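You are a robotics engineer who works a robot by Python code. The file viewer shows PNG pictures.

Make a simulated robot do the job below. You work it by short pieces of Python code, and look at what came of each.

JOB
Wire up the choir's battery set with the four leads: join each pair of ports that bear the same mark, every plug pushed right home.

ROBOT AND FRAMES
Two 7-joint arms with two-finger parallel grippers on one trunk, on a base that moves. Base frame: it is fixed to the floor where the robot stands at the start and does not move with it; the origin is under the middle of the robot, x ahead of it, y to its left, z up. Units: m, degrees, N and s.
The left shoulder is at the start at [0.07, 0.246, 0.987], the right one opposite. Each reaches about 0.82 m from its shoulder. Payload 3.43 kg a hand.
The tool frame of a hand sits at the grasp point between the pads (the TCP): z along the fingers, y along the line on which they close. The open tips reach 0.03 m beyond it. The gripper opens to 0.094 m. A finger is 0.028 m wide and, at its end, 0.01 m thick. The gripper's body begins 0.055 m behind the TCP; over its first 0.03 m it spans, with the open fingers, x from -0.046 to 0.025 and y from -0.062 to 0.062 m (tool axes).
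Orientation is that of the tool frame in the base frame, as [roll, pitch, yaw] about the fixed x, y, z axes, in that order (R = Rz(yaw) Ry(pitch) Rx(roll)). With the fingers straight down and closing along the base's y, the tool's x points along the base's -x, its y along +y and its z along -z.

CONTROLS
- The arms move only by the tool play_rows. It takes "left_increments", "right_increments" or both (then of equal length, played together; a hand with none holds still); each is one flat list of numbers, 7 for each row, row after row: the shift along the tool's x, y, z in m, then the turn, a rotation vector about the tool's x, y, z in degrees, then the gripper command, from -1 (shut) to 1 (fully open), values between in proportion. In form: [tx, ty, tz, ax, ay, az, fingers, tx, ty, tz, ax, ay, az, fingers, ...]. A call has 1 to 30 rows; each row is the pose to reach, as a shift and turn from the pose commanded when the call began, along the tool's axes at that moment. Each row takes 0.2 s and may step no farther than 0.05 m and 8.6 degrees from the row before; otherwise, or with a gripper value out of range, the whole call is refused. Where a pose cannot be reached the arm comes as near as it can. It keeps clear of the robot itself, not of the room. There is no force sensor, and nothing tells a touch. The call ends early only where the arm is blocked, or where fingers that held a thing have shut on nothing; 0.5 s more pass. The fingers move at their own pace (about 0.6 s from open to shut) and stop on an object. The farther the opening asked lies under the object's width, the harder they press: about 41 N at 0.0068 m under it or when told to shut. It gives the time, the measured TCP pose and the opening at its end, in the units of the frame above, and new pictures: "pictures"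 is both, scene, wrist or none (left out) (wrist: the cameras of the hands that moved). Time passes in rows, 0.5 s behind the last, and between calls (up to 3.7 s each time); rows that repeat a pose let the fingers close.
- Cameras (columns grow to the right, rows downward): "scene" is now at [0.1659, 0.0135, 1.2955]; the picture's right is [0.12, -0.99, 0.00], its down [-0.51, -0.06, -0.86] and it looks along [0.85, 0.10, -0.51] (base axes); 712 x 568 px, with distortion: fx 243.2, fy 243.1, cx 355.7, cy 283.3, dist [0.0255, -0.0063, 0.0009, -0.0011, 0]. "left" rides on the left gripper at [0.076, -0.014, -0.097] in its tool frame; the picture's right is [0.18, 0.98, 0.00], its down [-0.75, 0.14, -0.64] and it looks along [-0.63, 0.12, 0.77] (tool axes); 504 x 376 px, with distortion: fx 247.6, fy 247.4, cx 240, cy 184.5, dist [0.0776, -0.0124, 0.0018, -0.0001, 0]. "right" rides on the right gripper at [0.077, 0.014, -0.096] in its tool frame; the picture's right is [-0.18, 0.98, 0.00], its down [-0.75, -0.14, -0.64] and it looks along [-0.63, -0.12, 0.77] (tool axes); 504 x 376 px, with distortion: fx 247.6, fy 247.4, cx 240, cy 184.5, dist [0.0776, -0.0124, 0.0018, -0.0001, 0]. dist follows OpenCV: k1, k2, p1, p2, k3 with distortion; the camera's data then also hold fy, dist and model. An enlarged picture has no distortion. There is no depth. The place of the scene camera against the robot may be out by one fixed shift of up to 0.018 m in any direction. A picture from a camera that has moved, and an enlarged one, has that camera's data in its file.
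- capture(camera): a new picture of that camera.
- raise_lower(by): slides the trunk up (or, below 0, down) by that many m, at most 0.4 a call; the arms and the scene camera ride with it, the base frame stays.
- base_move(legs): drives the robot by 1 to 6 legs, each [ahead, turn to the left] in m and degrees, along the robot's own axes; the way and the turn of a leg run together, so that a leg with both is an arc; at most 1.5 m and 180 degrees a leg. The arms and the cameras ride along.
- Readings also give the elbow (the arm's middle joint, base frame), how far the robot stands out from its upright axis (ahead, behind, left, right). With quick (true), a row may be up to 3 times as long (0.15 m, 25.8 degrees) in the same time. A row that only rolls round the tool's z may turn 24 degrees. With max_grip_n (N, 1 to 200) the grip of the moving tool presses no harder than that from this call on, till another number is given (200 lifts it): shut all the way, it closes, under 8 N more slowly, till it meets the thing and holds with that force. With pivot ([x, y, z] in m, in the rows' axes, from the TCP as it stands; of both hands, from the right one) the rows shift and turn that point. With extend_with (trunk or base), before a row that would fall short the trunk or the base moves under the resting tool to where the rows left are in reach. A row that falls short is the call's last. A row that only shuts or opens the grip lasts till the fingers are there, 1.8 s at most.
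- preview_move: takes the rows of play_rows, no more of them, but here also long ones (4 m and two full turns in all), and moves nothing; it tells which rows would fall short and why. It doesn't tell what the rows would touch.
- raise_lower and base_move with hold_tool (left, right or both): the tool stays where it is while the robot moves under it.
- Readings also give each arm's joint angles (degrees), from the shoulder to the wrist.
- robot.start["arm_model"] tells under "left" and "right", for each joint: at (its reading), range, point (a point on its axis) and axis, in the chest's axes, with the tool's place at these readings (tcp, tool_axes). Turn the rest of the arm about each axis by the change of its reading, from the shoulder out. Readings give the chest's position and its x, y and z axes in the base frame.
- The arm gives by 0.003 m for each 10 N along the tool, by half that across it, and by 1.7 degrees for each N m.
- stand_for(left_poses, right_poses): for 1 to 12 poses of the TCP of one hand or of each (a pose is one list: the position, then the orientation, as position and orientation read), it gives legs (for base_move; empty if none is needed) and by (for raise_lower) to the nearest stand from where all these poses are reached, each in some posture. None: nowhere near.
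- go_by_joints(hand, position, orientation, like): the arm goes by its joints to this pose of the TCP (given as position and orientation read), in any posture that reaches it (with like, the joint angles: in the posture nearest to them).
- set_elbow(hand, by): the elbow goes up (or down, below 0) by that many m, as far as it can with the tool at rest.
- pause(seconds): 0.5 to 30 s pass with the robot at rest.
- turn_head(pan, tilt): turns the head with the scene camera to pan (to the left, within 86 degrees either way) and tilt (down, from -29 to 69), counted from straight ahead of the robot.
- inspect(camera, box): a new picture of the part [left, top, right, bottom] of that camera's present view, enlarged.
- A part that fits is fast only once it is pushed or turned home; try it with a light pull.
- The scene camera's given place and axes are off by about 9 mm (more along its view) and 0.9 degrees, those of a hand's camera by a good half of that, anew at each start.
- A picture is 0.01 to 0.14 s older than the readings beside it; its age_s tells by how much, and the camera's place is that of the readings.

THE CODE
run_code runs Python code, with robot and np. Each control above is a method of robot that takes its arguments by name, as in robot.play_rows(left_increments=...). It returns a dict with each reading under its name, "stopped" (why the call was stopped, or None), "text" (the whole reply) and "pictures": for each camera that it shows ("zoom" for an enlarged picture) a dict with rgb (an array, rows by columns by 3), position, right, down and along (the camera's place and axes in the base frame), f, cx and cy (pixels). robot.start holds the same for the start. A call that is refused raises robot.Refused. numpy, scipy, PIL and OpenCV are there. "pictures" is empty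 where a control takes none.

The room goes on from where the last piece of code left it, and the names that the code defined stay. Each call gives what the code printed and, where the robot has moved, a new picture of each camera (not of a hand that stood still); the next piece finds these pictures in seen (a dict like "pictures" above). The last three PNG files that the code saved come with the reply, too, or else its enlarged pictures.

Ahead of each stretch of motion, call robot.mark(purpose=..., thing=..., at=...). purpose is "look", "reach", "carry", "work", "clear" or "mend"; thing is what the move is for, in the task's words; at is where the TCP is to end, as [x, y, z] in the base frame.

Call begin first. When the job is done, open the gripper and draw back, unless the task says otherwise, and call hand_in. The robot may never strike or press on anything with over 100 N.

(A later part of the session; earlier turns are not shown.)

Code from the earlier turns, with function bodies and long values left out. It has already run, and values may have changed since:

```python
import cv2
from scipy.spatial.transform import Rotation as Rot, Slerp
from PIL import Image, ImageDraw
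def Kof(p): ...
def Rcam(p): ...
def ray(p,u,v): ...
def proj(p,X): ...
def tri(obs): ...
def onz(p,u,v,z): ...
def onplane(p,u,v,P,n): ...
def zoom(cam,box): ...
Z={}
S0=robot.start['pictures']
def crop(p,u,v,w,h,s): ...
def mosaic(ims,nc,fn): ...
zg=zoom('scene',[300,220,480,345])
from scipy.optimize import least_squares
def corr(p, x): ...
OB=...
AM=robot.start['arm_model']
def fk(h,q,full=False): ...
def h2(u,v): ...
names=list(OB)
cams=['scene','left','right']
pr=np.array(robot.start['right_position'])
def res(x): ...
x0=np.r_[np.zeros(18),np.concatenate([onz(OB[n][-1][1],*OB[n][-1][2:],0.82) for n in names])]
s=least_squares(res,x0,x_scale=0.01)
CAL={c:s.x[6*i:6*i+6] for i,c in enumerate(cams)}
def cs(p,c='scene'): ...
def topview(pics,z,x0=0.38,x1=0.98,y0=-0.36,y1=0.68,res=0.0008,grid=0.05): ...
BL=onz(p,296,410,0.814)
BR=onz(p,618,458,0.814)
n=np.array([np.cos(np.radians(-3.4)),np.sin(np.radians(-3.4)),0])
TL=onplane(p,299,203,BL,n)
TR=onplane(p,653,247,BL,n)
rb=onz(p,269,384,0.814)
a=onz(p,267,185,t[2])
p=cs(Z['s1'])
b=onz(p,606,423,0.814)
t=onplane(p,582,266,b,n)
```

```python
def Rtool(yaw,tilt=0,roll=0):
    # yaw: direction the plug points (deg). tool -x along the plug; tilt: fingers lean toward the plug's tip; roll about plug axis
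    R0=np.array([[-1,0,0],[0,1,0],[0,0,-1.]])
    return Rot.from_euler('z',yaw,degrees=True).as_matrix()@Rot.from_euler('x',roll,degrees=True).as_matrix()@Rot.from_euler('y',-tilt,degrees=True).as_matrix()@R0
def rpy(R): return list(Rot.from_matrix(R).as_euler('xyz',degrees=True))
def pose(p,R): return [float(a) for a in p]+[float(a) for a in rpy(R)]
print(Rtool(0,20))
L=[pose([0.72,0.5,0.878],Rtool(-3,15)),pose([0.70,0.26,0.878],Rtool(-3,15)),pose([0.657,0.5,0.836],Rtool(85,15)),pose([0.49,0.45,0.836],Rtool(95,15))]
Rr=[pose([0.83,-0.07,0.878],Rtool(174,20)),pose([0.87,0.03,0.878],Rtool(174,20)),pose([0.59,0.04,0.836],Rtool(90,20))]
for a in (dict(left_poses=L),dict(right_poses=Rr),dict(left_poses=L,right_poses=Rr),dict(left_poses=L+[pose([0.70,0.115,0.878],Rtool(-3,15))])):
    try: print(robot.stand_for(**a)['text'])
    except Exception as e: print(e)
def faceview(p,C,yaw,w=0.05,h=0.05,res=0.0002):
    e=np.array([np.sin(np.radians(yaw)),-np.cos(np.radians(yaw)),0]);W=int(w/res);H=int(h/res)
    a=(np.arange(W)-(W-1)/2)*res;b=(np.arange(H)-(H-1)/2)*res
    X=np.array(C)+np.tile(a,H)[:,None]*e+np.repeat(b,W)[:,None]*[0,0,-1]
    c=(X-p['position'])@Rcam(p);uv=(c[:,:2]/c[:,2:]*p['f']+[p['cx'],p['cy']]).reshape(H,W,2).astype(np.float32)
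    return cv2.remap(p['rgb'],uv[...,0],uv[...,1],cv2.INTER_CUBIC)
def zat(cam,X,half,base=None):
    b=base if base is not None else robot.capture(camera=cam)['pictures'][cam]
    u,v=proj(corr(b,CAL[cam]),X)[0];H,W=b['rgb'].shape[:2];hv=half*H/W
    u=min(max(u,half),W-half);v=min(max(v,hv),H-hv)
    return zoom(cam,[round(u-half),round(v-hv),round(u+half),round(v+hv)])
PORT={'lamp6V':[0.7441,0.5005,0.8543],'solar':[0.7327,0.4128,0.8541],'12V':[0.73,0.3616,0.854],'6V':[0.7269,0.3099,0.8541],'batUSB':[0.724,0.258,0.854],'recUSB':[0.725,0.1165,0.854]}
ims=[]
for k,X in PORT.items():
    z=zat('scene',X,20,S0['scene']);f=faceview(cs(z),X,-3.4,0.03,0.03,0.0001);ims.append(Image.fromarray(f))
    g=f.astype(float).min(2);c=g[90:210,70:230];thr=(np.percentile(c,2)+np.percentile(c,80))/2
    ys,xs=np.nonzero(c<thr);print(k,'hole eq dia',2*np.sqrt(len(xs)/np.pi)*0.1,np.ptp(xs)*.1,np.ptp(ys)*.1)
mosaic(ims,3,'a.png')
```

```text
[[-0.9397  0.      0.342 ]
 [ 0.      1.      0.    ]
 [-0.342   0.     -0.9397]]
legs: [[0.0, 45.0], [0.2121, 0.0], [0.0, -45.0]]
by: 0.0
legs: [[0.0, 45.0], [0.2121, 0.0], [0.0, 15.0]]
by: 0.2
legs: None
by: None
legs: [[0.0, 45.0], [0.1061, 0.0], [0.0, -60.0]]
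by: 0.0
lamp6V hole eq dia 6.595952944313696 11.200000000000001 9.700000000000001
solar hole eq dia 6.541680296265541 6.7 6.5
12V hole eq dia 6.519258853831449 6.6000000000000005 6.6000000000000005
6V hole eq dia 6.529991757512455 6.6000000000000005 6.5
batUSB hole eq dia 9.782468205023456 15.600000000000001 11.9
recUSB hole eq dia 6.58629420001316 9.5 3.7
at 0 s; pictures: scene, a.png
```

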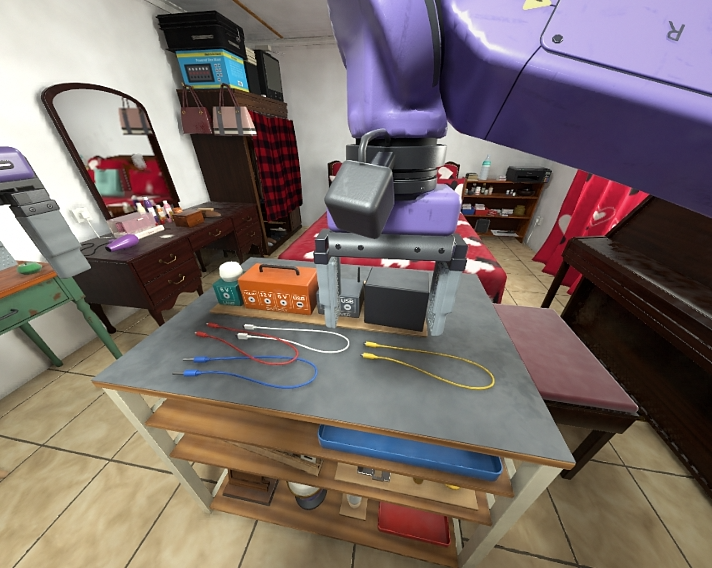

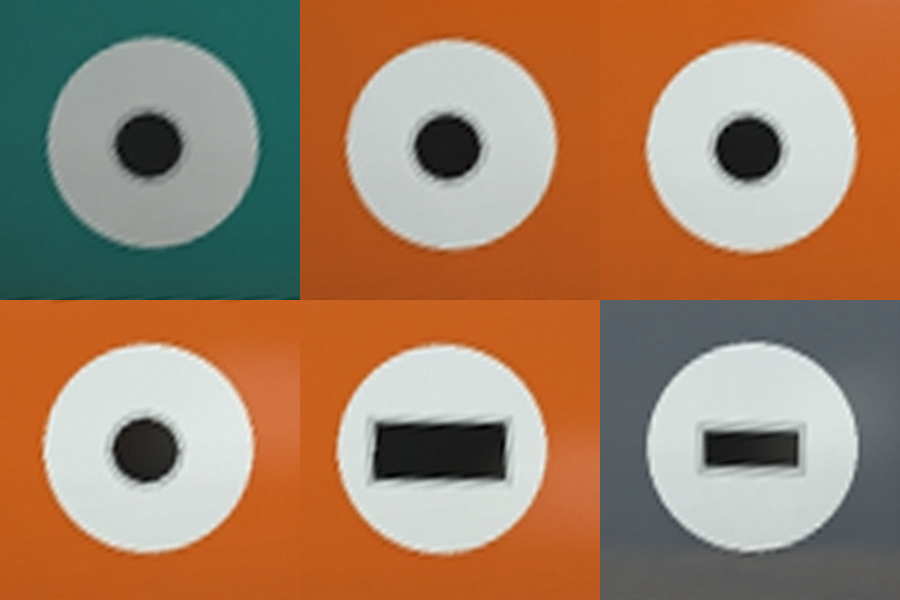

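```python
LAST=dict(robot.start);LOG=[]
def upd(r):
    for k,v in r.items():
        if k not in('pictures',): LAST[k]=v
    LOG.append({k:v for k,v in r.items() if k!='pictures'});return r
def meas(h):
    return np.array(LAST[h+'_position'],float),Rot.from_euler('xyz',LAST[h+'_orientation'],degrees=True).as_matrix()
p=cs(zg);pr,Rr_=meas('right')
for nm,u,v,xx in [('rail L',110,150,.02),('rail R',612,130,.015),('rail bottom L',118,181,.02),('rail bottom R',596,203,.02),('purple L',106,40,.02),('purple R',631,20,.02),('tipL front',141,465,.010),('tipR front',522,496,.010)]:
    X=onplane(p,u,v,pr+Rr_@[xx,0,0],Rr_[:,0]);print(nm,Rr_.T@(X-pr))
for nm,u,v in [('R tip near',522,496),('R tip far',505,448),('R step near',528,415),('R step far',509,385)]:
    X=onplane(p,u,v,pr+Rr_@[0,-.047,0],Rr_[:,1]);print(nm,Rr_.T@(X-pr))
robot.mark(purpose='look',thing='the battery set and the leads',at=list(LAST['left_position']))
r=upd(robot.turn_head(pan=18,tilt=48));print(r['text'])
S1=r['pictures']['scene'];print({a:b for a,b in S1.items() if a!='rgb'})
```

```text
rail L [ 0.02    0.0478 -0.0605]
rail R [ 0.015  -0.0497 -0.0667]
rail bottom L [ 0.02    0.0466 -0.0538]
rail bottom R [ 0.02   -0.0482 -0.0535]
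purple L [ 0.02    0.047  -0.0829]
purple R [ 0.02   -0.0475 -0.0891]
tipL front [0.01   0.048  0.0312]
tipR front [ 0.01   -0.0483  0.0321]
R tip near [ 0.0148 -0.047   0.0277]
R tip far [-0.0099 -0.047   0.0335]
R step near [ 0.006  -0.047   0.0098]
R step far [-0.018  -0.047   0.0186]
clock: 1.2
left_position: [0.3852, 0.4434, 1.1671]
left_orientation: [180.0, 0.1, -180.0]
left_width: 0.0943
left_joint angles: [169.6, -7.9, -46.2, 77.7, 57.0, -124.9, 1.0]
left_elbow: [0.144, 0.2269, 1.2683]
right_position: [0.3571, 0.0181, 1.1426]
right_orientation: [-180.0, -0.1, 180.0]
right_width: 0.094
right_joint angles: [142.9, 11.9, 86.7, 78.3, 89.7, 135.4, -158.0]
right_elbow: [0.2461, -0.2787, 1.2173]
trunk travel left (down, up): [-0.567, 0.273]
robot x, y, heading: [-0.002, -0.0021, 0.2]
stands out: [0.437, 0.272, 0.505, 0.342]
chest position: [-0.0005, -0.0002, 0.9865]
chest axes: [[1.0, 0.0, -0.0001], [0.0, 1.0, -0.0001], [0.0001, 0.0001, 1.0]]
head pan, tilt: [18.0, 48.1]
{'position': array([0.1446, 0.0308, 1.2629]), 'right': array([ 0.3089, -0.9511,  0.0001]), 'down': array([-0.7076, -0.2299, -0.6682]), 'along': array([ 0.6355,  0.2064, -0.744 ]), 'f': 243.2, 'cx': 355.7, 'cy': 283.3, 'fy': 243.1, 'dist': array([ 0.0255, -0.0063,  0.0009, -0.0011,  0.    ]), 'model': 'radial', 'age_s': 0.108}
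at 1 s; pictures: scene
```

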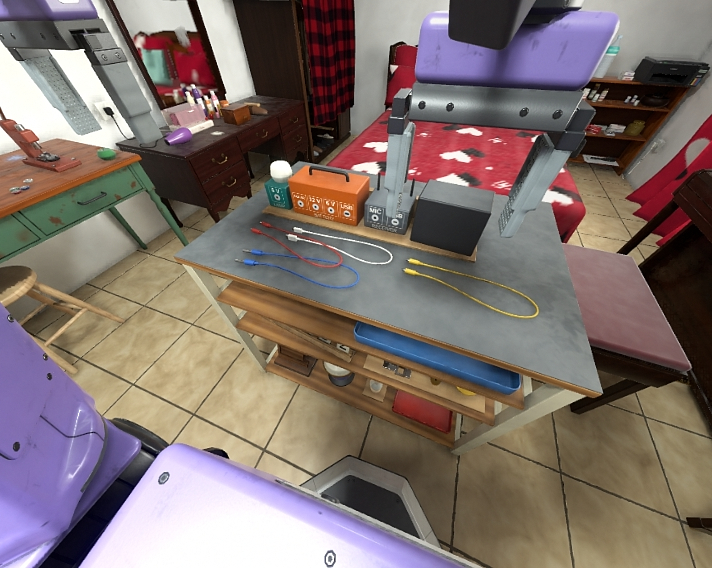

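```python
p=cs(S1)
for z in (0.1,0.2,0.3): print(z,[onz(p,u,v,z)[:2] for u,v in[(349,456),(404,478),(438,541),(300,485)]])
print('feet',onz(p,456,456,0),onz(p,265,372,0))
def ik(h,P,R,q0,chest=(0,0,0.9865),head=0,w=0.002):
    Rc=Rot.from_euler('z',head,degrees=True).as_matrix();Pl=Rc.T@(np.array(P)-chest);Rl=Rc.T@R
    rg=np.array(AM[h]['range'])
    def f(q):
        a,b=fk(h,q);return np.r_[(a-Pl)*1000,np.degrees(Rot.from_matrix(b@Rl.T).as_rotvec())*3,(q-q0)*w]
    s=least_squares(f,np.clip(q0,rg[:,0]+.01,rg[:,1]-.01),bounds=(rg[:,0],rg[:,1]),max_nfev=60)
    e=s.fun;el=fk(h,s.x,True)[2][3]
    return s.x,np.linalg.norm(e[:6]),Rc@el+chest
def chain(h,poses,q,**k):
    q=np.array(q,float);P0,R0=fk(h,q);Rc=Rot.from_euler('z',k.get('head',0),degrees=True).as_matrix();P0=Rc@P0+k.get('chest',(0,0,.9865));R0=Rc@R0
    for nm,P,R in poses:
        sl=Slerp([0,1],Rot.from_matrix([R0,R]))
        for t in np.linspace(0,1,7)[1:]:
            q,e,el=ik(h,P0+(np.array(P)-P0)*t,sl(t).as_matrix(),q,**k)
        print(nm,np.round(q),'err %.1f'%e,'elbow',el);P0,R0=np.array(P),R
    return q
ch=(0.135,0,0.9865)
chain('left',[('w1',[0.665,0.395,0.836],Rtool(90,8)),('recUSB',[0.71,0.117,0.88],Rtool(-3,8)),('w2',[0.61,0.39,0.836],Rtool(90,8)),('r1',[0.657,0.495,0.836],Rtool(80,15)),('lamp',[0.725,0.5,0.878],Rtool(-3,15)),('b1',[0.53,0.45,0.836],Rtool(97,15)),('mic',[0.71,0.168,0.878],Rtool(-3,15))],LAST['left_joint angles'],chest=ch)
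q=chain('right',[('park',[0.55,-0.12,0.93],Rtool(65,45))],LAST['right_joint angles'],chest=ch)
for zc in (1.1,1.2):
  print(zc);chain('right',[('b2',[0.49,0.44,0.836],Rtool(97,25)),('rear',[0.87,0.03,0.875],Rtool(173.4,25)),('rear2',[0.825,-0.07,0.875],Rtool(173.4,25)),('y1',[0.628,0.03,0.836],Rtool(88,15)),('12V',[0.71,0.362,0.878],Rtool(-3,15))],LAST['right_joint angles'],chest=(0.135,0,zc),head=55)
```

```text
0.1 [array([0.2513, 0.1109]), array([ 0.2521, -0.1018]), array([ 0.1315, -0.2336]), array([0.1176, 0.2515])]
0.2 [array([0.241 , 0.1044]), array([ 0.2417, -0.0898]), array([ 0.1316, -0.2101]), array([0.119 , 0.2328])]
0.3 [array([0.2307, 0.0979]), array([ 0.2314, -0.0777]), array([ 0.1318, -0.1866]), array([0.1203, 0.2141])]
feet [ 0.4003 -0.3065  0.    ] [0.4633 0.6475 0.    ]
w1 [128. -23. -46.  92.  67. -72.  65.] err 0.0 elbow [0.4348 0.1528 1.1388]
recUSB [147. -23.  -1.  85.  40. -64.  15.] err 0.0 elbow [0.3735 0.1342 1.1958]
w2 [143. -18. -33. 106.  49. -58.  65.] err 0.0 elbow [0.3936 0.1725 1.1956]
r1 [133.  -6. -40.  89.  42. -56.  53.] err 0.0 elbow [0.4332 0.2351 1.1668]
lamp [140.  19. -21.  72.  26. -61. -20.] err 0.0 elbow [0.3983 0.3527 1.1763]
b1 [145. -20. -41. 120.  47. -49.  57.] err 0.0 elbow [0.3832 0.164  1.2015]
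mic [152. -16.  -1.  95.  32. -50.   6.] err 0.0 elbow [0.3636 0.1674 1.2175]
park [ 161.   61.   32.  142.   90.   33. -172.] err 37.1 elbow [ 0.279  -0.4914  1.1252]
1.1
b2 [  93.   30.   71.   94.   64.   58. -168.] err 0.0 elbow [0.6268 0.0651 1.1057]
rear [ 120.   38.  -25.   53.   43. -102. -136.] err 0.0 elbow [ 0.6482 -0.025   1.1875]
rear2 [ 137.   39.  -41.   75.   36.  -89. -152.] err 0.0 elbow [ 0.6309 -0.0632  1.2407]
y1 [ 157.   17.  -37.  141.   72.  -20. -133.] err 0.0 elbow [ 0.5326 -0.037   1.3415]
12V [122. -23. -25.  75.  42. -55.  62.] err 0.0 elbow [0.4341 0.1747 1.2204]
1.2
b2 [  84.   25.   67.   86.   60.   48. -164.] err 0.0 elbow [0.6125 0.0815 1.1576]
rear [ 101.   40.  -16.   43.   46.  -96. -140.] err 0.0 elbow [ 0.6601 -0.0178  1.2124]
rear2 [ 118.   44.  -32.   69.   38.  -80. -158.] err 0.0 elbow [ 0.6571 -0.0522  1.2722]
y1 [ 155.   55.  -32.  131.   50.   12. -147.] err 0.0 elbow [ 0.6294 -0.1539  1.3271]
12V [ 106.   19.   32.   69.   96.   61. -100.] err 0.0 elbow [0.5992 0.0961 1.2535]
at 1 s; pictures: none, as the robot has not moved
```

```python
Pp,Rp=np.array([0.58,-0.08,0.93]),Rtool(73,45)
q,e,el=ik('right',Pp,Rp,np.array([150,20,0,120,-40,-60,-20.]),chest=(0.12,0,0.9865),w=0.01);print(np.round(q),e,el)
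for q0 in ([150,10,0,120,90,-60,-120.],[140,20,40,120,90,-40,-120.],[140,20,40,120,0,-40,-60.],[140,20,40,120,0,40,-60.]):
    q_,e,el=ik('right',Pp,Rp,np.array(q0),chest=(0.12,0,0.9865),w=0.01);print(np.round(q_),e,el)
robot.mark(purpose='reach',thing='the white USB lead',at=[0.505,0.443,1.167])
r=upd(robot.base_move(legs=[[0.12,0]]));print(r['text'])
```

```text
[149.  47.  39. 121. -20. -37. -31.] 0.0020863414670821453 [ 0.3201 -0.4446  1.1553]
[170.  -5.   4. 121.  82. -59. -97.] 0.001983751465555863 [ 0.2714 -0.2183  1.2646]
[168.   6.   9. 121.  67. -49. -94.] 0.00539329224589392 [ 0.2775 -0.2718  1.263 ]
[157.  37.  28. 121.   4. -34. -52.] 0.0010290131440748567 [ 0.3067 -0.4087  1.1981]
[158.  36.  27. 121.   5. -34. -53.] 0.00408063424445071 [ 0.3061 -0.4068  1.1999]
clock: 3.1
left_position: [0.5042, 0.4414, 1.1675]
left_orientation: [180.0, 0.0, 179.7]
left_width: 0.0943
left_joint angles: [169.6, -7.9, -46.2, 77.7, 57.0, -125.0, 1.0]
left_elbow: [0.2607, 0.2268, 1.2685]
right_position: [0.4762, 0.0164, 1.1431]
right_orientation: [-180.0, 0.1, 179.7]
right_width: 0.094
right_joint angles: [142.9, 11.9, 86.7, 78.3, 89.7, 135.4, -158.0]
right_elbow: [0.3624, -0.2769, 1.2189]
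trunk travel left (down, up): [-0.567, 0.273]
robot x, y, heading: [0.1206, 0.0081, -0.5]
stands out: [0.437, 0.272, 0.505, 0.342]
chest position: [0.1182, 0.0002, 0.9866]
chest axes: [[1.0, -0.0045, 0.0006], [0.0045, 1.0, -0.0001], [-0.0006, 0.0001, 1.0]]
head pan, tilt: [18.0, 48.1]
at 3 s; pictures: scene, right, left
```

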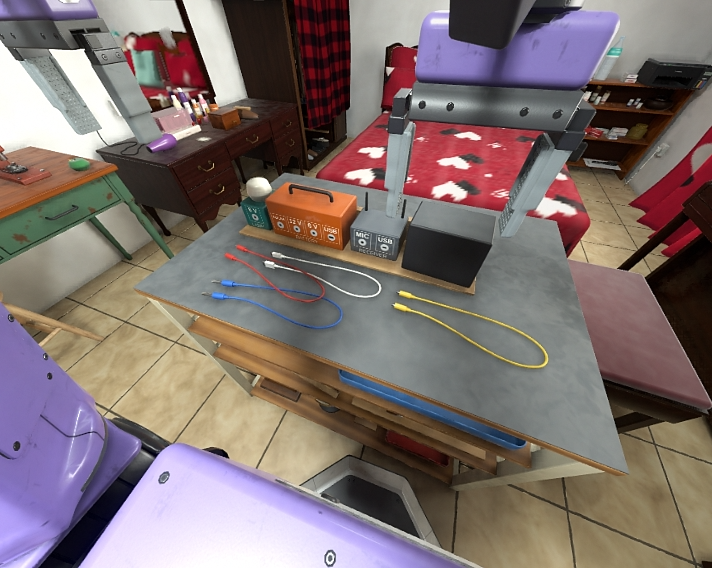

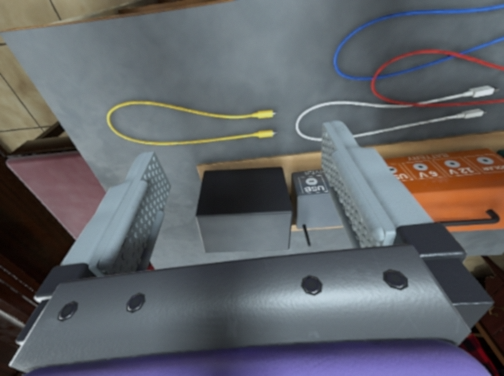

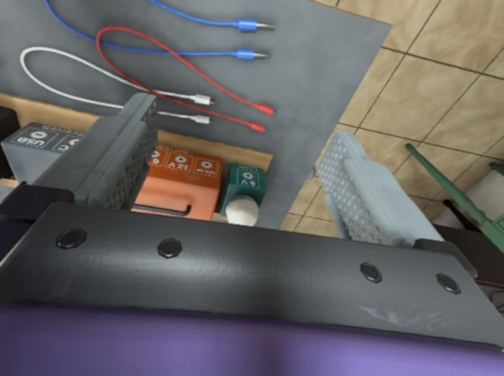

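```python
from scipy.ndimage import map_coordinates, gaussian_filter
PORT['MIC']=[0.73,0.169,0.854];PORT['recUSB']=[0.727,0.117,0.854]
DEV={'lamp6V':'lamp','solar':'bat','12V':'bat','6V':'bat','batUSB':'bat','MIC':'rec','recUSB':'rec'}
YAW={'lamp':-3.4,'bat':-3.4,'rec':-3.4,'spk':173.4}
def pj(p,X):
    c=(np.atleast_2d(X)-p['position'])@Rcam(p);return c[:,:2]/c[:,2:]*p['f']+[p['cx'],p['cy']]
def ring(z,cam,X,yaw,search=0.008,R0=0.0105):
    p=cs(z,cam);res=0.0001;w=2*(R0+search+0.003)
    f=faceview(p,X,yaw,w,w,res);g=gaussian_filter(f.astype(float).mean(2),1.0);N=g.shape[0];c0=(N-1)/2
    yy,xx=np.mgrid[-125:126,-125:126];rr=np.hypot(xx,yy)*res
    T=((rr<R0-.0002)&(rr>R0-0.0017))*1.;T/=T.sum();T2=((rr>R0+.0002)&(rr<R0+0.0017))*1.;T=T-T2/T2.sum()
    m=cv2.matchTemplate(f.min(2).astype(np.float32),T.astype(np.float32),cv2.TM_CCORR);iy,ix=np.unravel_index(m.argmax(),m.shape);c=np.array([ix+125,iy+125.])
    ang=np.linspace(0,2*np.pi,72,endpoint=False);rad=R0/res
    for it in range(2):
        pts=[];st=[];ins=[]
        for a in ang:
            d=np.array([np.cos(a),np.sin(a)]);t=rad+np.arange(-12,12.01,.25);q=c+t[:,None]*d
            v=map_coordinates(g,[q[:,1],q[:,0]],order=1);dv=-np.gradient(v);k=dv.argmax()
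            wv=np.clip(dv-0.4*dv[k],0,None)*(abs(t-t[k])<6);tt=(wv*t).sum()/max(wv.sum(),1e-9)
            pts.append(c+tt*d);st.append(v[:12].mean()-v[-24:].min());ins.append(v[:12].mean())
        pts=np.array(pts);st=np.array(st);ins=np.array(ins);ok=(st>0.55*np.percentile(st,80))&(st>20)
        if ok.sum()<20: return None,f
        s=least_squares(lambda x:np.linalg.norm(pts[ok]-x[:2],axis=1)-x[2],[*c,rad],loss='cauchy',f_scale=1.0)
        c=s.x[:2];rad=s.x[2];ok&=abs(np.linalg.norm(pts-c,axis=1)-rad)<4
    f=f.copy()
    for q in pts[ok]: cv2.circle(f,(int(round(q[0])),int(round(q[1]))),1,(0,255,0),-1)
    if ok.sum()<36 or abs(rad*res-R0)>0.0008: return None,f
    e=np.array([np.sin(np.radians(yaw)),-np.cos(np.radians(yaw)),0])
    W=lambda q:np.array(X)+(q[:,:1]-c0)*res*e+(q[:,1:]-c0)*res*np.array([0,0,-1])
    nrm=lambda Q:(lambda cc:cc[:,:2]/cc[:,2:])((Q-p['position'])@Rcam(p))
    return dict(edge=nrm(W(pts[ok])),c=nrm(W(c[None]))[0],n=int(ok.sum()),rad=rad*res,X=W(c[None])[0]),f
VIEWS=[];STAND=1
def strip(p): return {k:v for k,v in p.items() if k!='rgb'}
def survey(cam,names=None,base=None,pics=None,stand=None,search=0.008,add=True):
    b=base if base is not None else robot.capture(camera=cam)['pictures'][cam]
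    V=dict(cam=cam,pose=strip(b),obs={},pts={},stand=STAND if stand is None else stand);ims=[]
    for k in (names or PORT):
        X=np.array(PORT[k]);c=(X-b['position'])@Rcam(b);H,W=b['rgb'].shape[:2]
        if c[2]<0.03: continue
        u,v=proj(cs(b,cam),X)[0]
        if not(3<u<W-3 and 3<v<H-3) or abs(c[0]/c[2])>1.6 or abs(c[1]/c[2])>1.3: continue
        z=pics[k] if pics else zat(cam,X,max(W/12,0.024*b['f']/c[2]*1.4),b)
        o,f=ring(z,cam,X,YAW[DEV[k]],search)
        I=Image.fromarray(f).resize((200,200));ImageDraw.Draw(I).text((2,2),cam+' '+k+(' ok %d'%o['n'] if o else ' --'),fill=(255,0,255));ims.append(I)
        if o: V['obs'][k]=o;print(cam,k,o['n'],'r %.2f'%(o['rad']*1000),'d mm',np.round((o['X']-X)*1000,1))
    if add and V['obs']: VIEWS.append(V)
    return ims,V
ims=[]
for c in cams: ims+=survey(c)[0]
ims+=survey('scene',['lamp6V','solar','12V','6V','batUSB','recUSB'],S0['scene'],{k:Z['s2'] if k=='recUSB' else Z['s1'] for k in PORT},0)[0]
ims+=survey('left',['lamp6V','solar','12V','6V'],S0['left'],{k:Z['l1'] for k in PORT},0)[0]
ims+=survey('right',['solar','12V','recUSB'],S0['right'],{k:Z['r1'] if k=='recUSB' else Z['r2'] for k in PORT},0)[0]
mosaic(ims,7,'a.png')
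```

```text
scene lamp6V 72 r 10.58 d mm [ 0.   0.2 -0.9]
scene solar 72 r 10.51 d mm [-0.  -0.1 -1.5]
scene 12V 72 r 10.51 d mm [-0.  -0.2 -1.7]
scene 6V 72 r 10.52 d mm [-0.  -0.2 -1.9]
scene batUSB 72 r 10.52 d mm [ 0.   0.2 -2.1]
scene recUSB 72 r 10.59 d mm [-0.1 -1.9 -3.6]
scene MIC 72 r 10.53 d mm [ 0.3  5.6 -3.4]
left lamp6V 72 r 10.51 d mm [-0.1 -1.7  3.1]
left solar 72 r 10.49 d mm [-0.1 -1.2  2.8]
left 12V 72 r 10.52 d mm [-0.1 -1.2  2.4]
left 6V 36 r 10.51 d mm [-0.  -0.8  2.3]
left recUSB 72 r 10.64 d mm [-0.2 -3.9  0.3]
right solar 72 r 10.56 d mm [-0.1 -2.2  3.6]
right 12V 72 r 10.57 d mm [-0.1 -1.9  3.4]
right 6V 72 r 10.55 d mm [-0.1 -1.6  3.4]
right recUSB 72 r 10.62 d mm [-0.1 -1.4  1.5]
scene lamp6V 72 r 10.54 d mm [-0.  -0.2  0.8]
scene solar 72 r 10.46 d mm [-0.  -0.   0.6]
scene 12V 72 r 10.47 d mm [-0.  -0.   0.4]
scene 6V 72 r 10.46 d mm [0.  0.3 0.3]
scene batUSB 72 r 10.45 d mm [0.1 0.9 0.2]
scene recUSB 72 r 10.52 d mm [-0.  -0.3 -1. ]
left lamp6V 71 r 10.63 d mm [-0.  -0.3  0.1]
left solar 71 r 10.65 d mm [-0.  -0.3 -0.1]
left 12V 72 r 10.67 d mm [-0.  -0.5 -0.3]
left 6V 72 r 10.64 d mm [-0.  -0.4 -0.2]
right solar 71 r 10.63 d mm [-0.  -0.4  0.4]
right 12V 69 r 10.65 d mm [-0.  -0.2  0. ]
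right recUSB 65 r 10.77 d mm [-0.  -0.5 -2.1]
at 3 s; pictures: a.png
```

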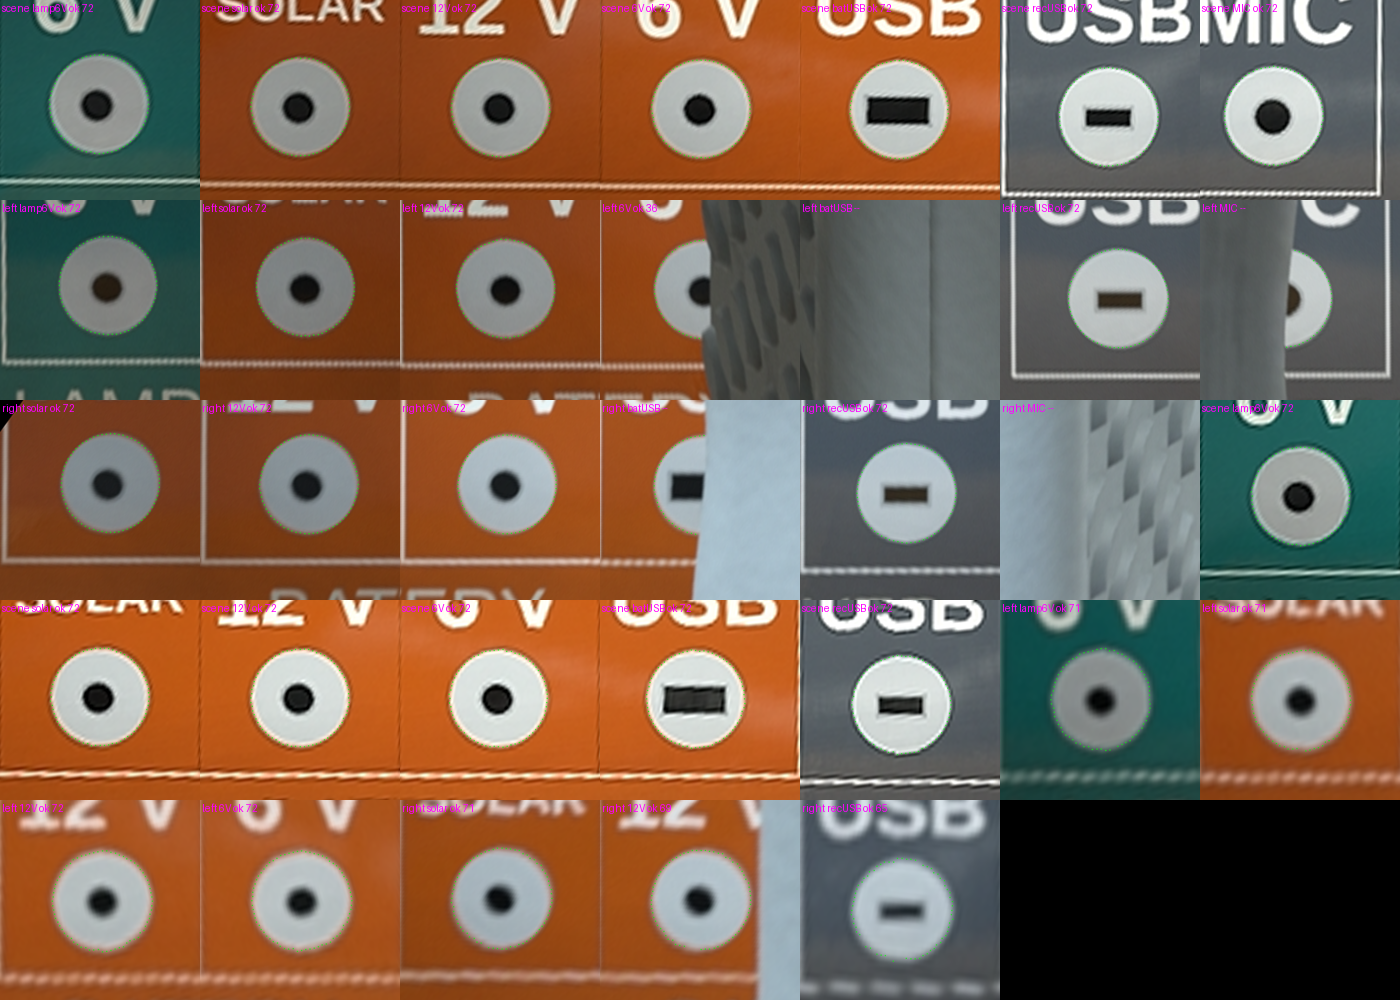

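```python
CMD={h:meas(h) for h in('left','right')};GR={'left':1.,'right':1.}
def gw(w): return float(np.clip(2*w/0.094-1,-1,1))
def path(h,wps,vl=0.035,va=7.0,ease=True,n=None):
    # wps: list of (P,R,grip); returns poses on a smoothed polyline
    P0,R0=CMD[h];Ps=[P0]+[np.array(w[0],float) for w in wps];Rs=[R0]+[w[1] for w in wps];gs=[GR[h]]
    for w in wps: gs.append(w[2] if len(w)>2 and w[2] is not None else gs[-1])
    L=[max(np.linalg.norm(Ps[i+1]-Ps[i])/vl,np.degrees(Rot.from_matrix(Rs[i].T@Rs[i+1]).magnitude())/va,1e-6) for i in range(len(wps))]
    S=np.r_[0,np.cumsum(L)];N=n or int(np.ceil(S[-1]+(1 if ease and S[-1]>1.5 else 0)));N=max(N,1)
    v=np.ones(N)
    if ease and N>2: v[0]=v[-1]=0.5
    t=np.minimum(np.cumsum(v)/v.sum()*S[-1],S[-1]);sl=Slerp(S,Rot.from_matrix(Rs));Ps=np.array(Ps)
    return [(np.array([np.interp(x,S,Ps[:,k]) for k in range(3)]),sl(x).as_matrix(),float(np.interp(x,S,gs))) for x in t]
def rows(h,pl):
    P0,R0=CMD[h];o=[]
    for P,R,g in pl: o+=[*(R0.T@(P-P0)),*np.degrees(Rot.from_matrix(R0.T@R).as_rotvec()),g]
    return [float(a) for a in o]
def status(h):
    P,R=meas(h);print(h,'at',P,'off mm',np.round((P-CMD[h][0])*1000,1),'deg',np.round(np.degrees(Rot.from_matrix(R@CMD[h][1].T).as_rotvec()),2),'w',LAST[h+'_width'],'q',LAST[h+'_joint angles'],'elb',LAST[h+'_elbow'],'chest',LAST['chest position'],'t',LAST['clock'])
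def play(pictures='none',**k):
    pl={h:k.pop(h) for h in('left','right') if h in k};N=max(len(p) for p in pl.values())
    pl={h:p+[p[-1]]*(N-len(p)) for h,p in pl.items()}
    r=upd(robot.play_rows(**{h+'_increments':rows(h,p) for h,p in pl.items()},pictures=pictures,**k))
    for h,p in pl.items(): CMD[h]=(p[-1][0],p[-1][1]);GR[h]=p[-1][2];status(h)
    if r['stopped']: print('STOPPED',r['text'])
    else:
        ex=[l for l in r['text'].split('\n') if l.split(':')[0] not in robot.start]
        if ex: print(ex)
    return r
def preview(**k):
    N=max(len(p) for p in k.values())
    print(N,robot.preview_move(**{h+'_increments':rows(h,p+[p[-1]]*(N-len(p))) for h,p in k.items()})['text'])
preview(right=path('right',[(Pp,Rp)]))
preview(left=path('left',[([0.635,0.385,0.90],Rtool(90,5),-1)]))
qa=np.array(LAST['right_joint angles'])
for qb in ([157,37,28,121,4,-34,-52],[140,55,48,121,-35,-45,-15]):
  print(qb)
  for t in np.linspace(0,1,9):
    P,R=fk('right',qa+(np.array(qb)-qa)*t);print(P+LAST['chest position'],R[:,2])
```

```text
14 right hand would fall short: row 9, 10, 11, 12, 13, 14 (row 9: joint 7 at its end (1 is at the shoulder); short by 0.011 m and 4.0 degrees; another posture of the arm reaches the last pose; with extend_with the robot looks for a place from which the rows are in reach)
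14 every row is in reach
[157, 37, 28, 121, 4, -34, -52]
[0.476  0.0174 1.1438] [ 0.0006  0.0014 -1.    ]
[ 0.5767 -0.0073  1.1328] [ 0.4356 -0.0486 -0.8988]
[ 0.6556 -0.0309  1.1481] [ 0.7556 -0.0622 -0.652 ]
[ 0.7048 -0.0411  1.1684] [ 0.9279  0.0221 -0.3723]
[ 0.7244 -0.0359  1.1725] [ 0.9625  0.2091 -0.1726]
[ 0.7183 -0.0239  1.1467] [ 0.886   0.4464 -0.1253]
[ 0.6895 -0.0193  1.0895] [ 0.7207  0.6506 -0.2394]
[ 0.6407 -0.0352  1.0112] [ 0.4833  0.7432 -0.4627]
[ 0.576  -0.0785  0.9292] [ 0.1961  0.6798 -0.7067]
[140, 55, 48, 121, -35, -45, -15]
[0.476  0.0174 1.1438] [ 0.0006  0.0014 -1.    ]
[ 0.594  -0.0166  1.1448] [ 0.4981 -0.0191 -0.8669]
[ 0.6799 -0.0471  1.1786] [ 0.8403 -0.0128 -0.542 ]
[ 0.7234 -0.0581  1.2164] [ 0.9787  0.102  -0.1782]
[ 0.7285 -0.047   1.2289] [0.9401 0.334  0.069 ]
[ 0.7062 -0.0267  1.1983] [0.7865 0.609  0.1029]
[ 0.668  -0.0185  1.1246] [ 0.5814  0.8095 -0.0811]
[ 0.6238 -0.0405  1.0243] [ 0.3777  0.8344 -0.4014]
[ 0.5822 -0.0988  0.9227] [ 0.2201  0.6468 -0.7302]
at 3 s; pictures: scene
```

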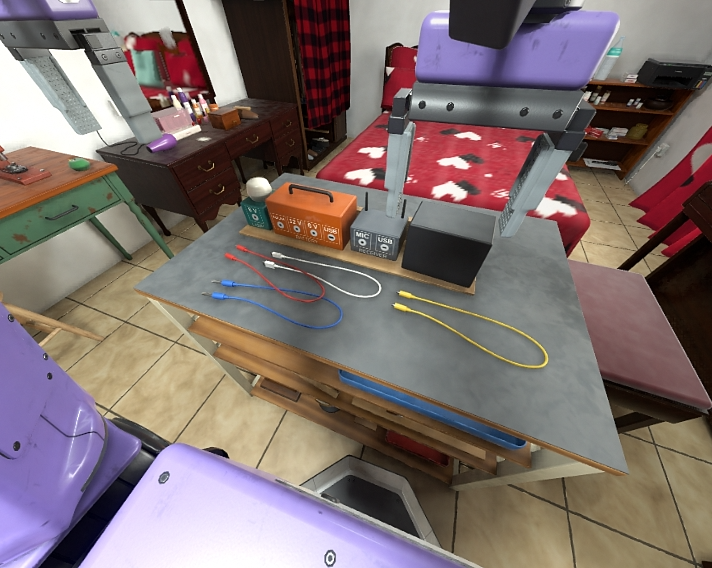

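```python
robot.mark(purpose='look',thing='the ports, from the side, waiting above the yellow lead',at=list(map(float,Pp)))
r=upd(robot.go_by_joints(hand='right',position=list(map(float,Pp)),orientation=[float(a) for a in rpy(Rp)],like=[157,37,28,121,4,-34,-52]))
CMD['right']=(Pp,Rp);status('right');print(r['text'])
ims=[]
for c in ('right','scene'): ims+=survey(c)[0]
mosaic(ims,7,'a.png')
```

```text
right at [ 0.5808 -0.0797  0.9296] off mm [ 0.8  0.3 -0.4] deg [ 0.25 -0.22 -0.04] w 0.094 q [156.3, 37.3, 28.6, 120.6, 2.7, -33.4, -51.7] elb [0.3079, -0.4133, 1.1951] chest [0.118, -0.0013, 0.9858] t 6.9
clock: 6.9
left_position: [0.5055, 0.4417, 1.167]
left_orientation: [180.0, 0.0, 179.7]
left_width: 0.0943
left_joint angles: [169.6, -7.9, -46.2, 77.7, 57.0, -124.9, 1.0]
left_elbow: [0.2607, 0.2268, 1.2685]
right_position: [0.5808, -0.0797, 0.9296]
right_orientation: [-179.8, 45.3, -106.9]
right_width: 0.094
right_joint angles: [156.3, 37.3, 28.6, 120.6, 2.7, -33.4, -51.7]
right_elbow: [0.3079, -0.4133, 1.1951]
trunk travel left (down, up): [-0.567, 0.273]
robot x, y, heading: [0.1206, 0.0081, -0.5]
stands out: [0.526, 0.272, 0.505, 0.487]
chest position: [0.118, -0.0013, 0.9858]
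chest axes: [[1.0, -0.0045, -0.0001], [0.0045, 1.0, 0.0], [0.0001, 0.0, 1.0]]
head pan, tilt: [18.0, 48.1]
right recUSB 70 r 10.45 d mm [ -0.7 -11.3  -1.8]
right MIC 72 r 10.45 d mm [-0.3 -5.  -2.2]
scene lamp6V 72 r 10.58 d mm [ 0.   0.2 -1.1]
scene solar 72 r 10.52 d mm [-0.  -0.1 -1.7]
scene 12V 72 r 10.51 d mm [-0.  -0.1 -1.9]
scene 6V 72 r 10.52 d mm [-0.  -0.2 -2.1]
scene batUSB 72 r 10.52 d mm [ 0.   0.2 -2.2]
scene recUSB 72 r 10.59 d mm [-0.1 -1.8 -3.8]
scene MIC 72 r 10.55 d mm [ 0.3  5.8 -3.5]
at 7 s; pictures: scene, right, a.png
```

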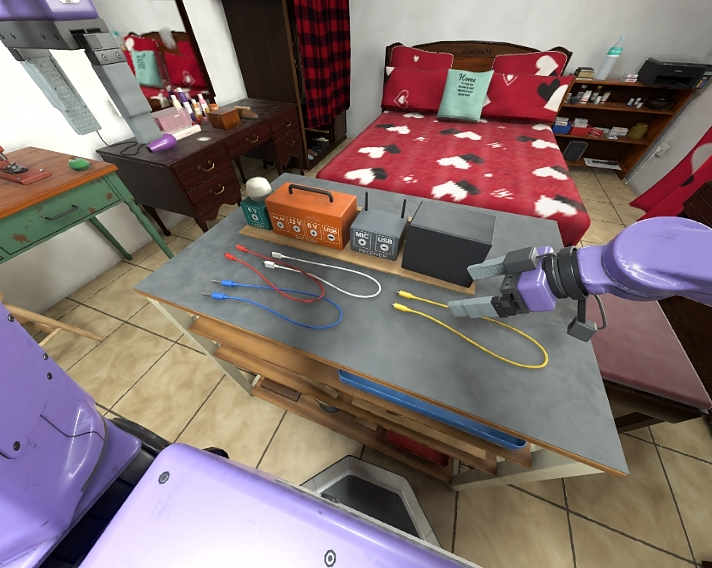

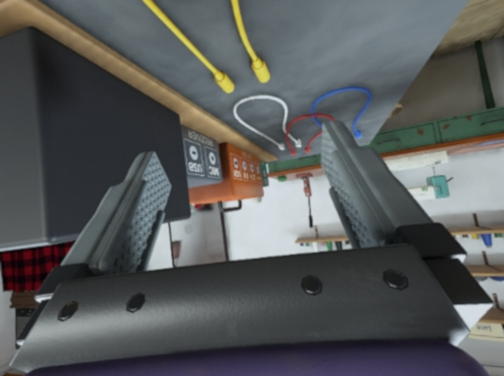

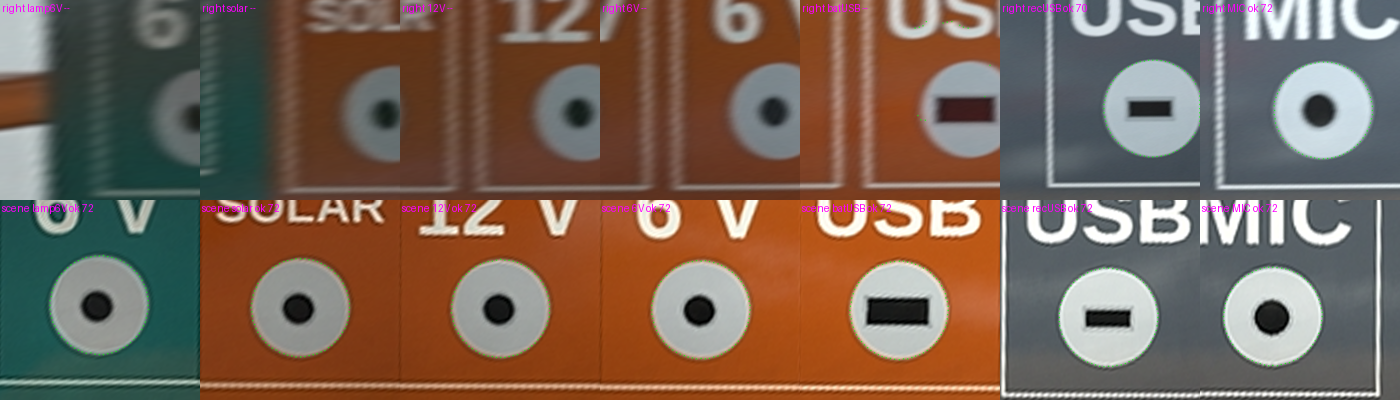

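```python
b=robot.capture(camera='left')['pictures']['left'];print(strip(b));print(VIEWS[1]['pose']);print(VIEWS[0]['pose']['position'],VIEWS[-1]['pose']['position'])
del VIEWS[-2]
ims,_=survey('right',search=0.026)
PTS={}
def BA(sp=0.0004,sa=0.06,verbose=True):
    global CAL,SOFF
    pn=[k for k in PORT if any(k in V['obs'] for V in VIEWS)];xn=[k for k in PTS if any(k in V['pts'] for V in VIEWS)]
    stands=sorted({V['stand'] for V in VIEWS}-{STAND});nv=len(VIEWS)
    R0=[];
    for V in VIEWS: U,_,Vt=np.linalg.svd(Rcam(V['pose']));R0.append(U@Vt)
    def unpack(x):
        i=18;P=x[i:i+3*len(pn)].reshape(-1,3);i+=3*len(pn);Q=x[i:i+3*len(xn)].reshape(-1,3);i+=3*len(xn)
        S=x[i:i+3*len(stands)].reshape(-1,3);i+=3*len(stands);return x[:18].reshape(3,6),P,Q,S,x[i:].reshape(-1,6)
    def f(x):
        C,P,Q,S,N=unpack(x);r=[C[0,:3]/.012,C[0,3:]/np.radians(.6),(C[1:,:3]/.003).ravel(),(C[1:,3:]/np.radians(.35)).ravel(),(S/[.01,.01,.02]).ravel(),(N[:,:3]/sp).ravel(),(N[:,3:]/np.radians(sa)).ravel()]
        RC=Rot.from_rotvec(C[:,3:]).as_matrix();RN=Rot.from_rotvec(N[:,3:]).as_matrix()
        for j,V in enumerate(VIEWS):
            ci=cams.index(V['cam']);o=V['pose']['position']+R0[j]@C[ci,:3]+N[j,:3];R=RN[j]@R0[j]@RC[ci]
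            if V['stand']!=STAND:
                s=S[stands.index(V['stand'])];c_,s_=np.cos(s[2]),np.sin(s[2]);Rz=np.array([[c_,-s_,0],[s_,c_,0],[0,0,1]]);o=Rz@o+[s[0],s[1],0];R=Rz@R
            for k,ob in V['obs'].items():
                c=(P[pn.index(k)]-o)@R;r.append((c[:2]/c[2]-ob['c'])/(np.hypot(0.0003,0.00008/c[2])*(1 if ob['n']>60 else 2.5)))
            for k,(ob,sg) in V['pts'].items():
                c=(Q[xn.index(k)]-o)@R;r.append((c[:2]/c[2]-ob)/sg)
        for d in set(DEV.values()):
            zz=[P[i,2] for i,k in enumerate(pn) if DEV[k]==d]
            if len(zz)>1: r.append((np.array(zz)-np.mean(zz))/0.0001)
        r.append((P-np.array([PORT[k] for k in pn])).ravel()/0.05)
        return np.concatenate(r)
    x0=np.concatenate([CAL[c] for c in cams]+[PORT[k] for k in pn]+[PTS[k] for k in xn]+[np.zeros(3*len(stands)+6*nv)])
    s=least_squares(f,x0,x_scale=0.001);C,P,Q,S,N=unpack(s.x);sd=unpack(np.sqrt(np.diag(np.linalg.pinv(s.jac.T@s.jac))))
    for i,c in enumerate(cams):
        CAL[c]=C[i].copy()
        if verbose: print(c,np.round(C[i,:3]*1000,1),np.round(np.degrees(C[i,3:]),2),'sd',np.round(sd[0][i,:3]*1000,1),np.round(np.degrees(sd[0][i,3:]),2))
    for i,k in enumerate(pn):
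        PORT[k]=P[i].copy()
        if verbose: print(k,P[i],np.round(sd[1][i]*1000,1))
    for i,k in enumerate(xn):
        PTS[k]=Q[i].copy()
        if verbose: print(k,Q[i],np.round(sd[2][i]*1000,1))
    for j,V in enumerate(VIEWS): V['N']=N[j].copy()
    print('cost',round(s.cost,1),'n',len(s.fun)-len(x0),'stands',S,'rms noise',np.round(N[:,:3].std()*1000,2),np.round(np.degrees(N[:,3:].std()),3))
BA()
```

```text
{'position': array([0.4294, 0.4259, 1.2613]), 'right': array([-0.179 ,  0.9839,  0.001 ]), 'down': array([0.7538, 0.1364, 0.6429]), 'along': array([ 0.6323,  0.1158, -0.766 ]), 'f': 247.6, 'cx': 240.0, 'cy': 184.5, 'fy': 247.4, 'dist': array([ 0.0776, -0.0124,  0.0018, -0.0001,  0.    ]), 'model': 'radial', 'age_s': 0.091}
{'position': array([0.4281, 0.4267, 1.2626]), 'right': array([-0.1798,  0.9837,  0.0004]), 'down': array([0.7527, 0.1373, 0.644 ]), 'along': array([ 0.6334,  0.1161, -0.7651]), 'f': 247.6, 'cx': 240.0, 'cy': 184.5, 'fy': 247.4, 'dist': array([ 0.0776, -0.0124,  0.0018, -0.0001,  0.    ]), 'model': 'radial', 'age_s': 0.081}
[0.2625 0.0299 1.263 ] [0.2633 0.0297 1.2628]
right solar 59 r 10.37 d mm [ -1.2 -20.1  -3. ]
right 12V 64 r 10.40 d mm [ -1.1 -18.2  -2.7]
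right 6V 70 r 10.39 d mm [ -1.  -17.1  -2.4]
right batUSB 70 r 10.41 d mm [ -0.9 -15.2  -2. ]
right recUSB 72 r 10.48 d mm [ -0.7 -11.4  -1.8]
right MIC 72 r 10.45 d mm [-0.3 -5.  -2.2]
scene [-8.8  7.3  1.3] [-0.54 -0.1   0.34] sd [2.9 2.7 2.1] [0.26 0.23 0.14]
left [-1.   4.9  3. ] [-0.66  0.21 -0.46] sd [2.3 2.2 1.8] [0.23 0.22 0.16]
right [-0.6 -3.  -4. ] [-0.11  0.13  0.05] sd [1.8 2.1 1.8] [0.1  0.16 0.16]
lamp6V [0.7544 0.5046 0.8517] [2.  2.7 2.3]
solar [0.7423 0.4153 0.8517] [1.7 2.3 2.2]
12V [0.7392 0.3632 0.8517] [1.5 2.2 2.2]
6V [0.7361 0.3109 0.8517] [1.4 2.1 2.2]
batUSB [0.733  0.2588 0.8517] [1.3 2.1 2.2]
recUSB [0.7344 0.1139 0.8516] [1.1 2.  2.1]
MIC [0.738  0.174  0.8516] [1.2 2.  2.1]
cost 10.2 n 90 stands [[ 0.     -0.0023  0.0018]] rms noise 0.08 0.018
at 7 s; pictures: 098_zoom.png, 099_zoom.png, 100_zoom.png
```

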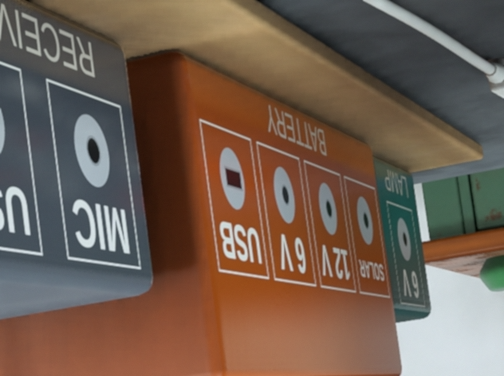

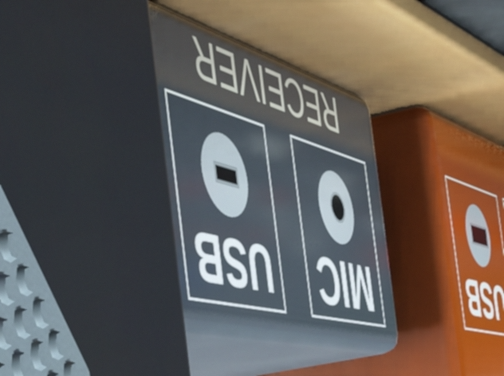

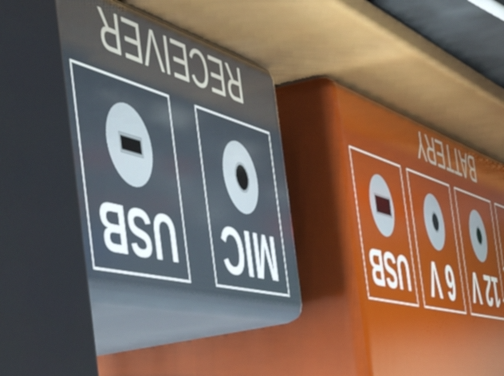

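```python
def box(x0,x1,w,t,w1=None,t1=None,bev=0):
    w1=w1 or w;t1=t1 or t;o=[]
    for x,a,b,sx in((x0,w,t,1),(x1,w1,t1,-1)):
        for s in(-1,1):
            for u in(-1,1):
                if bev: o+=[[x,s*(a/2-bev),u*(b/2-bev)],[x+sx*bev,s*a/2,u*(b/2-bev)],[x+sx*bev,s*(a/2-bev),u*b/2]]
                else: o.append([x,s*a/2,u*b/2])
    return np.array(o)
def cyl(*xr):
    a=np.linspace(0,2*np.pi,32,endpoint=False)
    return np.concatenate([np.stack([np.full(32,x),r*np.cos(a),r*np.sin(a)],1) for x,r in xr])
# plug frame: origin at the shoulder (front of body), x toward the tip, y wide side
DIM={'A':[0.026,0.016,0.0085,0.012],'C':[0.025,0.0125,0.007,0.007],'DC':[0.026,0.013,0.0095],'J':[0.028,0.015,0.03]}
def model(kind,d=None):
    d=DIM[kind] if d is None else d
    if kind in'AC':
        w,t=(0.012,0.0045) if kind=='A' else (0.0083,0.0025)
        return [box(-d[0],0,d[1],d[2],bev=0.0006),np.r_[box(0,d[3]-0.0015,w,t),box(d[3]-0.0015,d[3],w,t,w-.0012,t-.0012)]]
    r=0.00275 if kind=='DC' else 0.003175
    return [cyl((-d[0],d[1]/2-.0006),(-d[0]+.0006,d[1]/2),(-.0006,d[1]/2),(0,d[1]/2-.0006)),cyl((0,r),(d[2]-0.002,r),(d[2],r-0.001))]
def Rpl(yaw,pitch=0,roll=0): return Rot.from_euler('xyz',[roll,pitch,yaw],degrees=True).as_matrix()
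def sil(p,parts,X,R,step=4):
    out=[];hs=[]
    for V in parts:
        uv=pj(p,V@R.T+X);idx=cv2.convexHull(uv.astype(np.float32),returnPoints=False)[:,0];hs.append((uv,idx))
    back=(R[:,0]@(X-p['position']))>0
    for k,(uv,idx) in enumerate(hs):
        cen=uv[idx].mean(0);acc=0
        for i,j in zip(idx,np.roll(idx,-1)):
            e=uv[j]-uv[i];L=np.linalg.norm(e)
            if L<1e-6: continue
            n=np.array([e[1],-e[0]])/L;n*=np.sign(n@(uv[i]-cen))
            while acc<L:
                t=acc/L;acc+=step;q=uv[i]+t*e
                o=hs[1-k];ins=cv2.pointPolygonTest(o[0][o[1]].astype(np.float32),(float(q[0]),float(q[1])),True)>-1.5
                if ins and ((k==1 and back) or (k==0 and not back)): continue
                out.append((k,i,j,t,n,q))
            acc-=L
    return out,hs
def fitplug(kind,pics,X,ang,free=(1,1,1,1,0,0),fitdim=False,rng=(0.003,0.002,0.001,0.0006,0.0004),prior=None,masks=None,col=None):
    x=np.r_[X,ang,DIM[kind]].astype(float);fr=np.r_[np.array(free,bool),np.full(len(DIM[kind]),fitdim)];sc=np.r_[[.001]*3,[1]*3,[.001]*len(DIM[kind])]
    xp=x.copy();sg=np.r_[prior if prior is not None else [.01]*3+[10]*3,[.002]*len(DIM[kind])]
    G=[gaussian_filter(p['rgb'].astype(float),(0.8,0.8,0)) for p in pics]
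    for rg in rng:
        parts=model(kind,x[6:]);R=Rpl(*x[3:6]);M=[]
        for ip,(p,g) in enumerate(zip(pics,G)):
            ppm=p['f']/((x[:3]-p['position'])@p['along']);S,_=sil(p,parts,x[:3],R,max(2,ppm*0.0007));H,W=g.shape[:2];rr=max(rg*ppm,2.5);tt=np.arange(-rr-2,rr+2.01,.5);m=[]
            for k,i,j,t,n,q in S:
                if not(2<q[0]<W-3 and 2<q[1]<H-3): continue
                if masks and masks[ip] is not None and masks[ip][int(q[1]),int(q[0])]: continue
                Q=q+tt[:,None]*n;v=np.stack([map_coordinates(g[...,c],[Q[:,1],Q[:,0]],order=1,mode='nearest') for c in range(3)],1)
                if k==0 and col is not None: dv=np.clip(-np.gradient(v@np.array(col)),0,None)
                else: dv=np.linalg.norm(np.gradient(v,axis=0),axis=1)
                a=(dv*np.exp(-.5*(tt/rr/1.2)**2))[4:-4].argmax()+4
                if dv[a]<2.5 or dv[a]<dv[a-1] or dv[a]<dv[a+1]: continue
                w=dv[a-2:a+3];m.append((k,i,j,t,n,q+n*(w@tt[a-2:a+3])/w.sum(),min(dv[a]/8,1)))
            M.append((m,ppm))
        def f(y):
            z=x.copy();z[fr]=y;parts=model(kind,z[6:]);R=Rpl(*z[3:6]);r=[((z-xp)/sg)[fr]]
            for p,(m,ppm) in zip(pics,M):
                if not m: continue
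                P=np.array([parts[k][i]*(1-t)+parts[k][j]*t for k,i,j,t,*_ in m]);uv=pj(p,P@R.T+z[:3])
                e=((uv-[a[5] for a in m])*[a[4] for a in m]).sum(1)/np.hypot(0.6,0.00012*ppm)
                r.append(np.sign(e)*np.sqrt(np.log1p(e*e))*[a[6] for a in m])
            return np.concatenate(r)
        s=least_squares(f,x[fr],x_scale=sc[fr],max_nfev=25);x[fr]=s.x
    sd=np.zeros(len(x));sd[fr]=np.sqrt(np.diag(np.linalg.pinv(s.jac.T@s.jac)))
    print(kind,'X',x[:3],'ang',np.round(x[3:6],1),'dim',np.round(x[6:]*1000,2),'sd',np.round((sd/sc)[:6],2),'n',[len(m) for m,_ in M],'rms',round(float(np.sqrt(np.mean(s.fun**2))),2))
    return x
def overlay(p,kind,x,half=0.035,size=460,extra=()):
    R=Rpl(*x[3:6]);_,hs=sil(p,model(kind,x[6:] if len(x)>6 else None),x[:3],R);c=pj(p,x[:3]-R[:,0]*0.003)[0];hp=half*p['f']/((x[:3]-p['position'])@p['along']);s=size/(2*hp)
    A=np.array([[s,0,size/2-s*c[0]],[0,s,size/2-s*c[1]]]);im=cv2.warpAffine(p['rgb'],A,(size,size),flags=cv2.INTER_CUBIC)
    for uv,idx in hs: cv2.polylines(im,[np.round((uv[idx]*s+A[:,2])*16).astype(np.int32)],True,(0,255,0),1,cv2.LINE_AA,4)
    for E in extra: cv2.polylines(im,[np.round((pj(p,E)*s+A[:,2])*16).astype(np.int32)],True,(255,0,255),1,cv2.LINE_AA,4)
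    return Image.fromarray(im)
def look(cam,X,half=0.04):
    b=robot.capture(camera=cam)['pictures'][cam];d=(np.array(X)-b['position'])@b['along']
    return cs(zat(cam,X,max(b['rgb'].shape[1]/14,half*b['f']/d),b),cam)
PL={};ims=[]
for nm,kind,X in(('w1','C',[0.668,0.409,0.809]),('w2','A',[0.628,0.404,0.810])):
    pics=[look(c,X) for c in cams];x=fitplug(kind,pics,X,[90,0,90],free=(1,1,1,1,1,1),fitdim=True,rng=(.004,.003,.002,.001,.0006,.0004),col=[.58,.58,.58]);PL[nm]=x
    ims+=[overlay(p,kind,x) for p in pics]
mosaic(ims,3,'a.png')
```

```text
C X [0.6657 0.4075 0.8093] ang [90.1  0.2 89.7] dim [25.73 12.58  7.69  6.63] sd [0.07 0.05 0.1  0.25 0.36 0.87] n [103, 111, 23] rms 0.46
A X [0.6254 0.4043 0.8112] ang [89.8  0.3 90.3] dim [25.6  15.83  8.45  8.45] sd [0.06 0.05 0.1  0.22 0.36 0.59] n [117, 104, 26] rms 0.57
at 7 s; pictures: a.png
```

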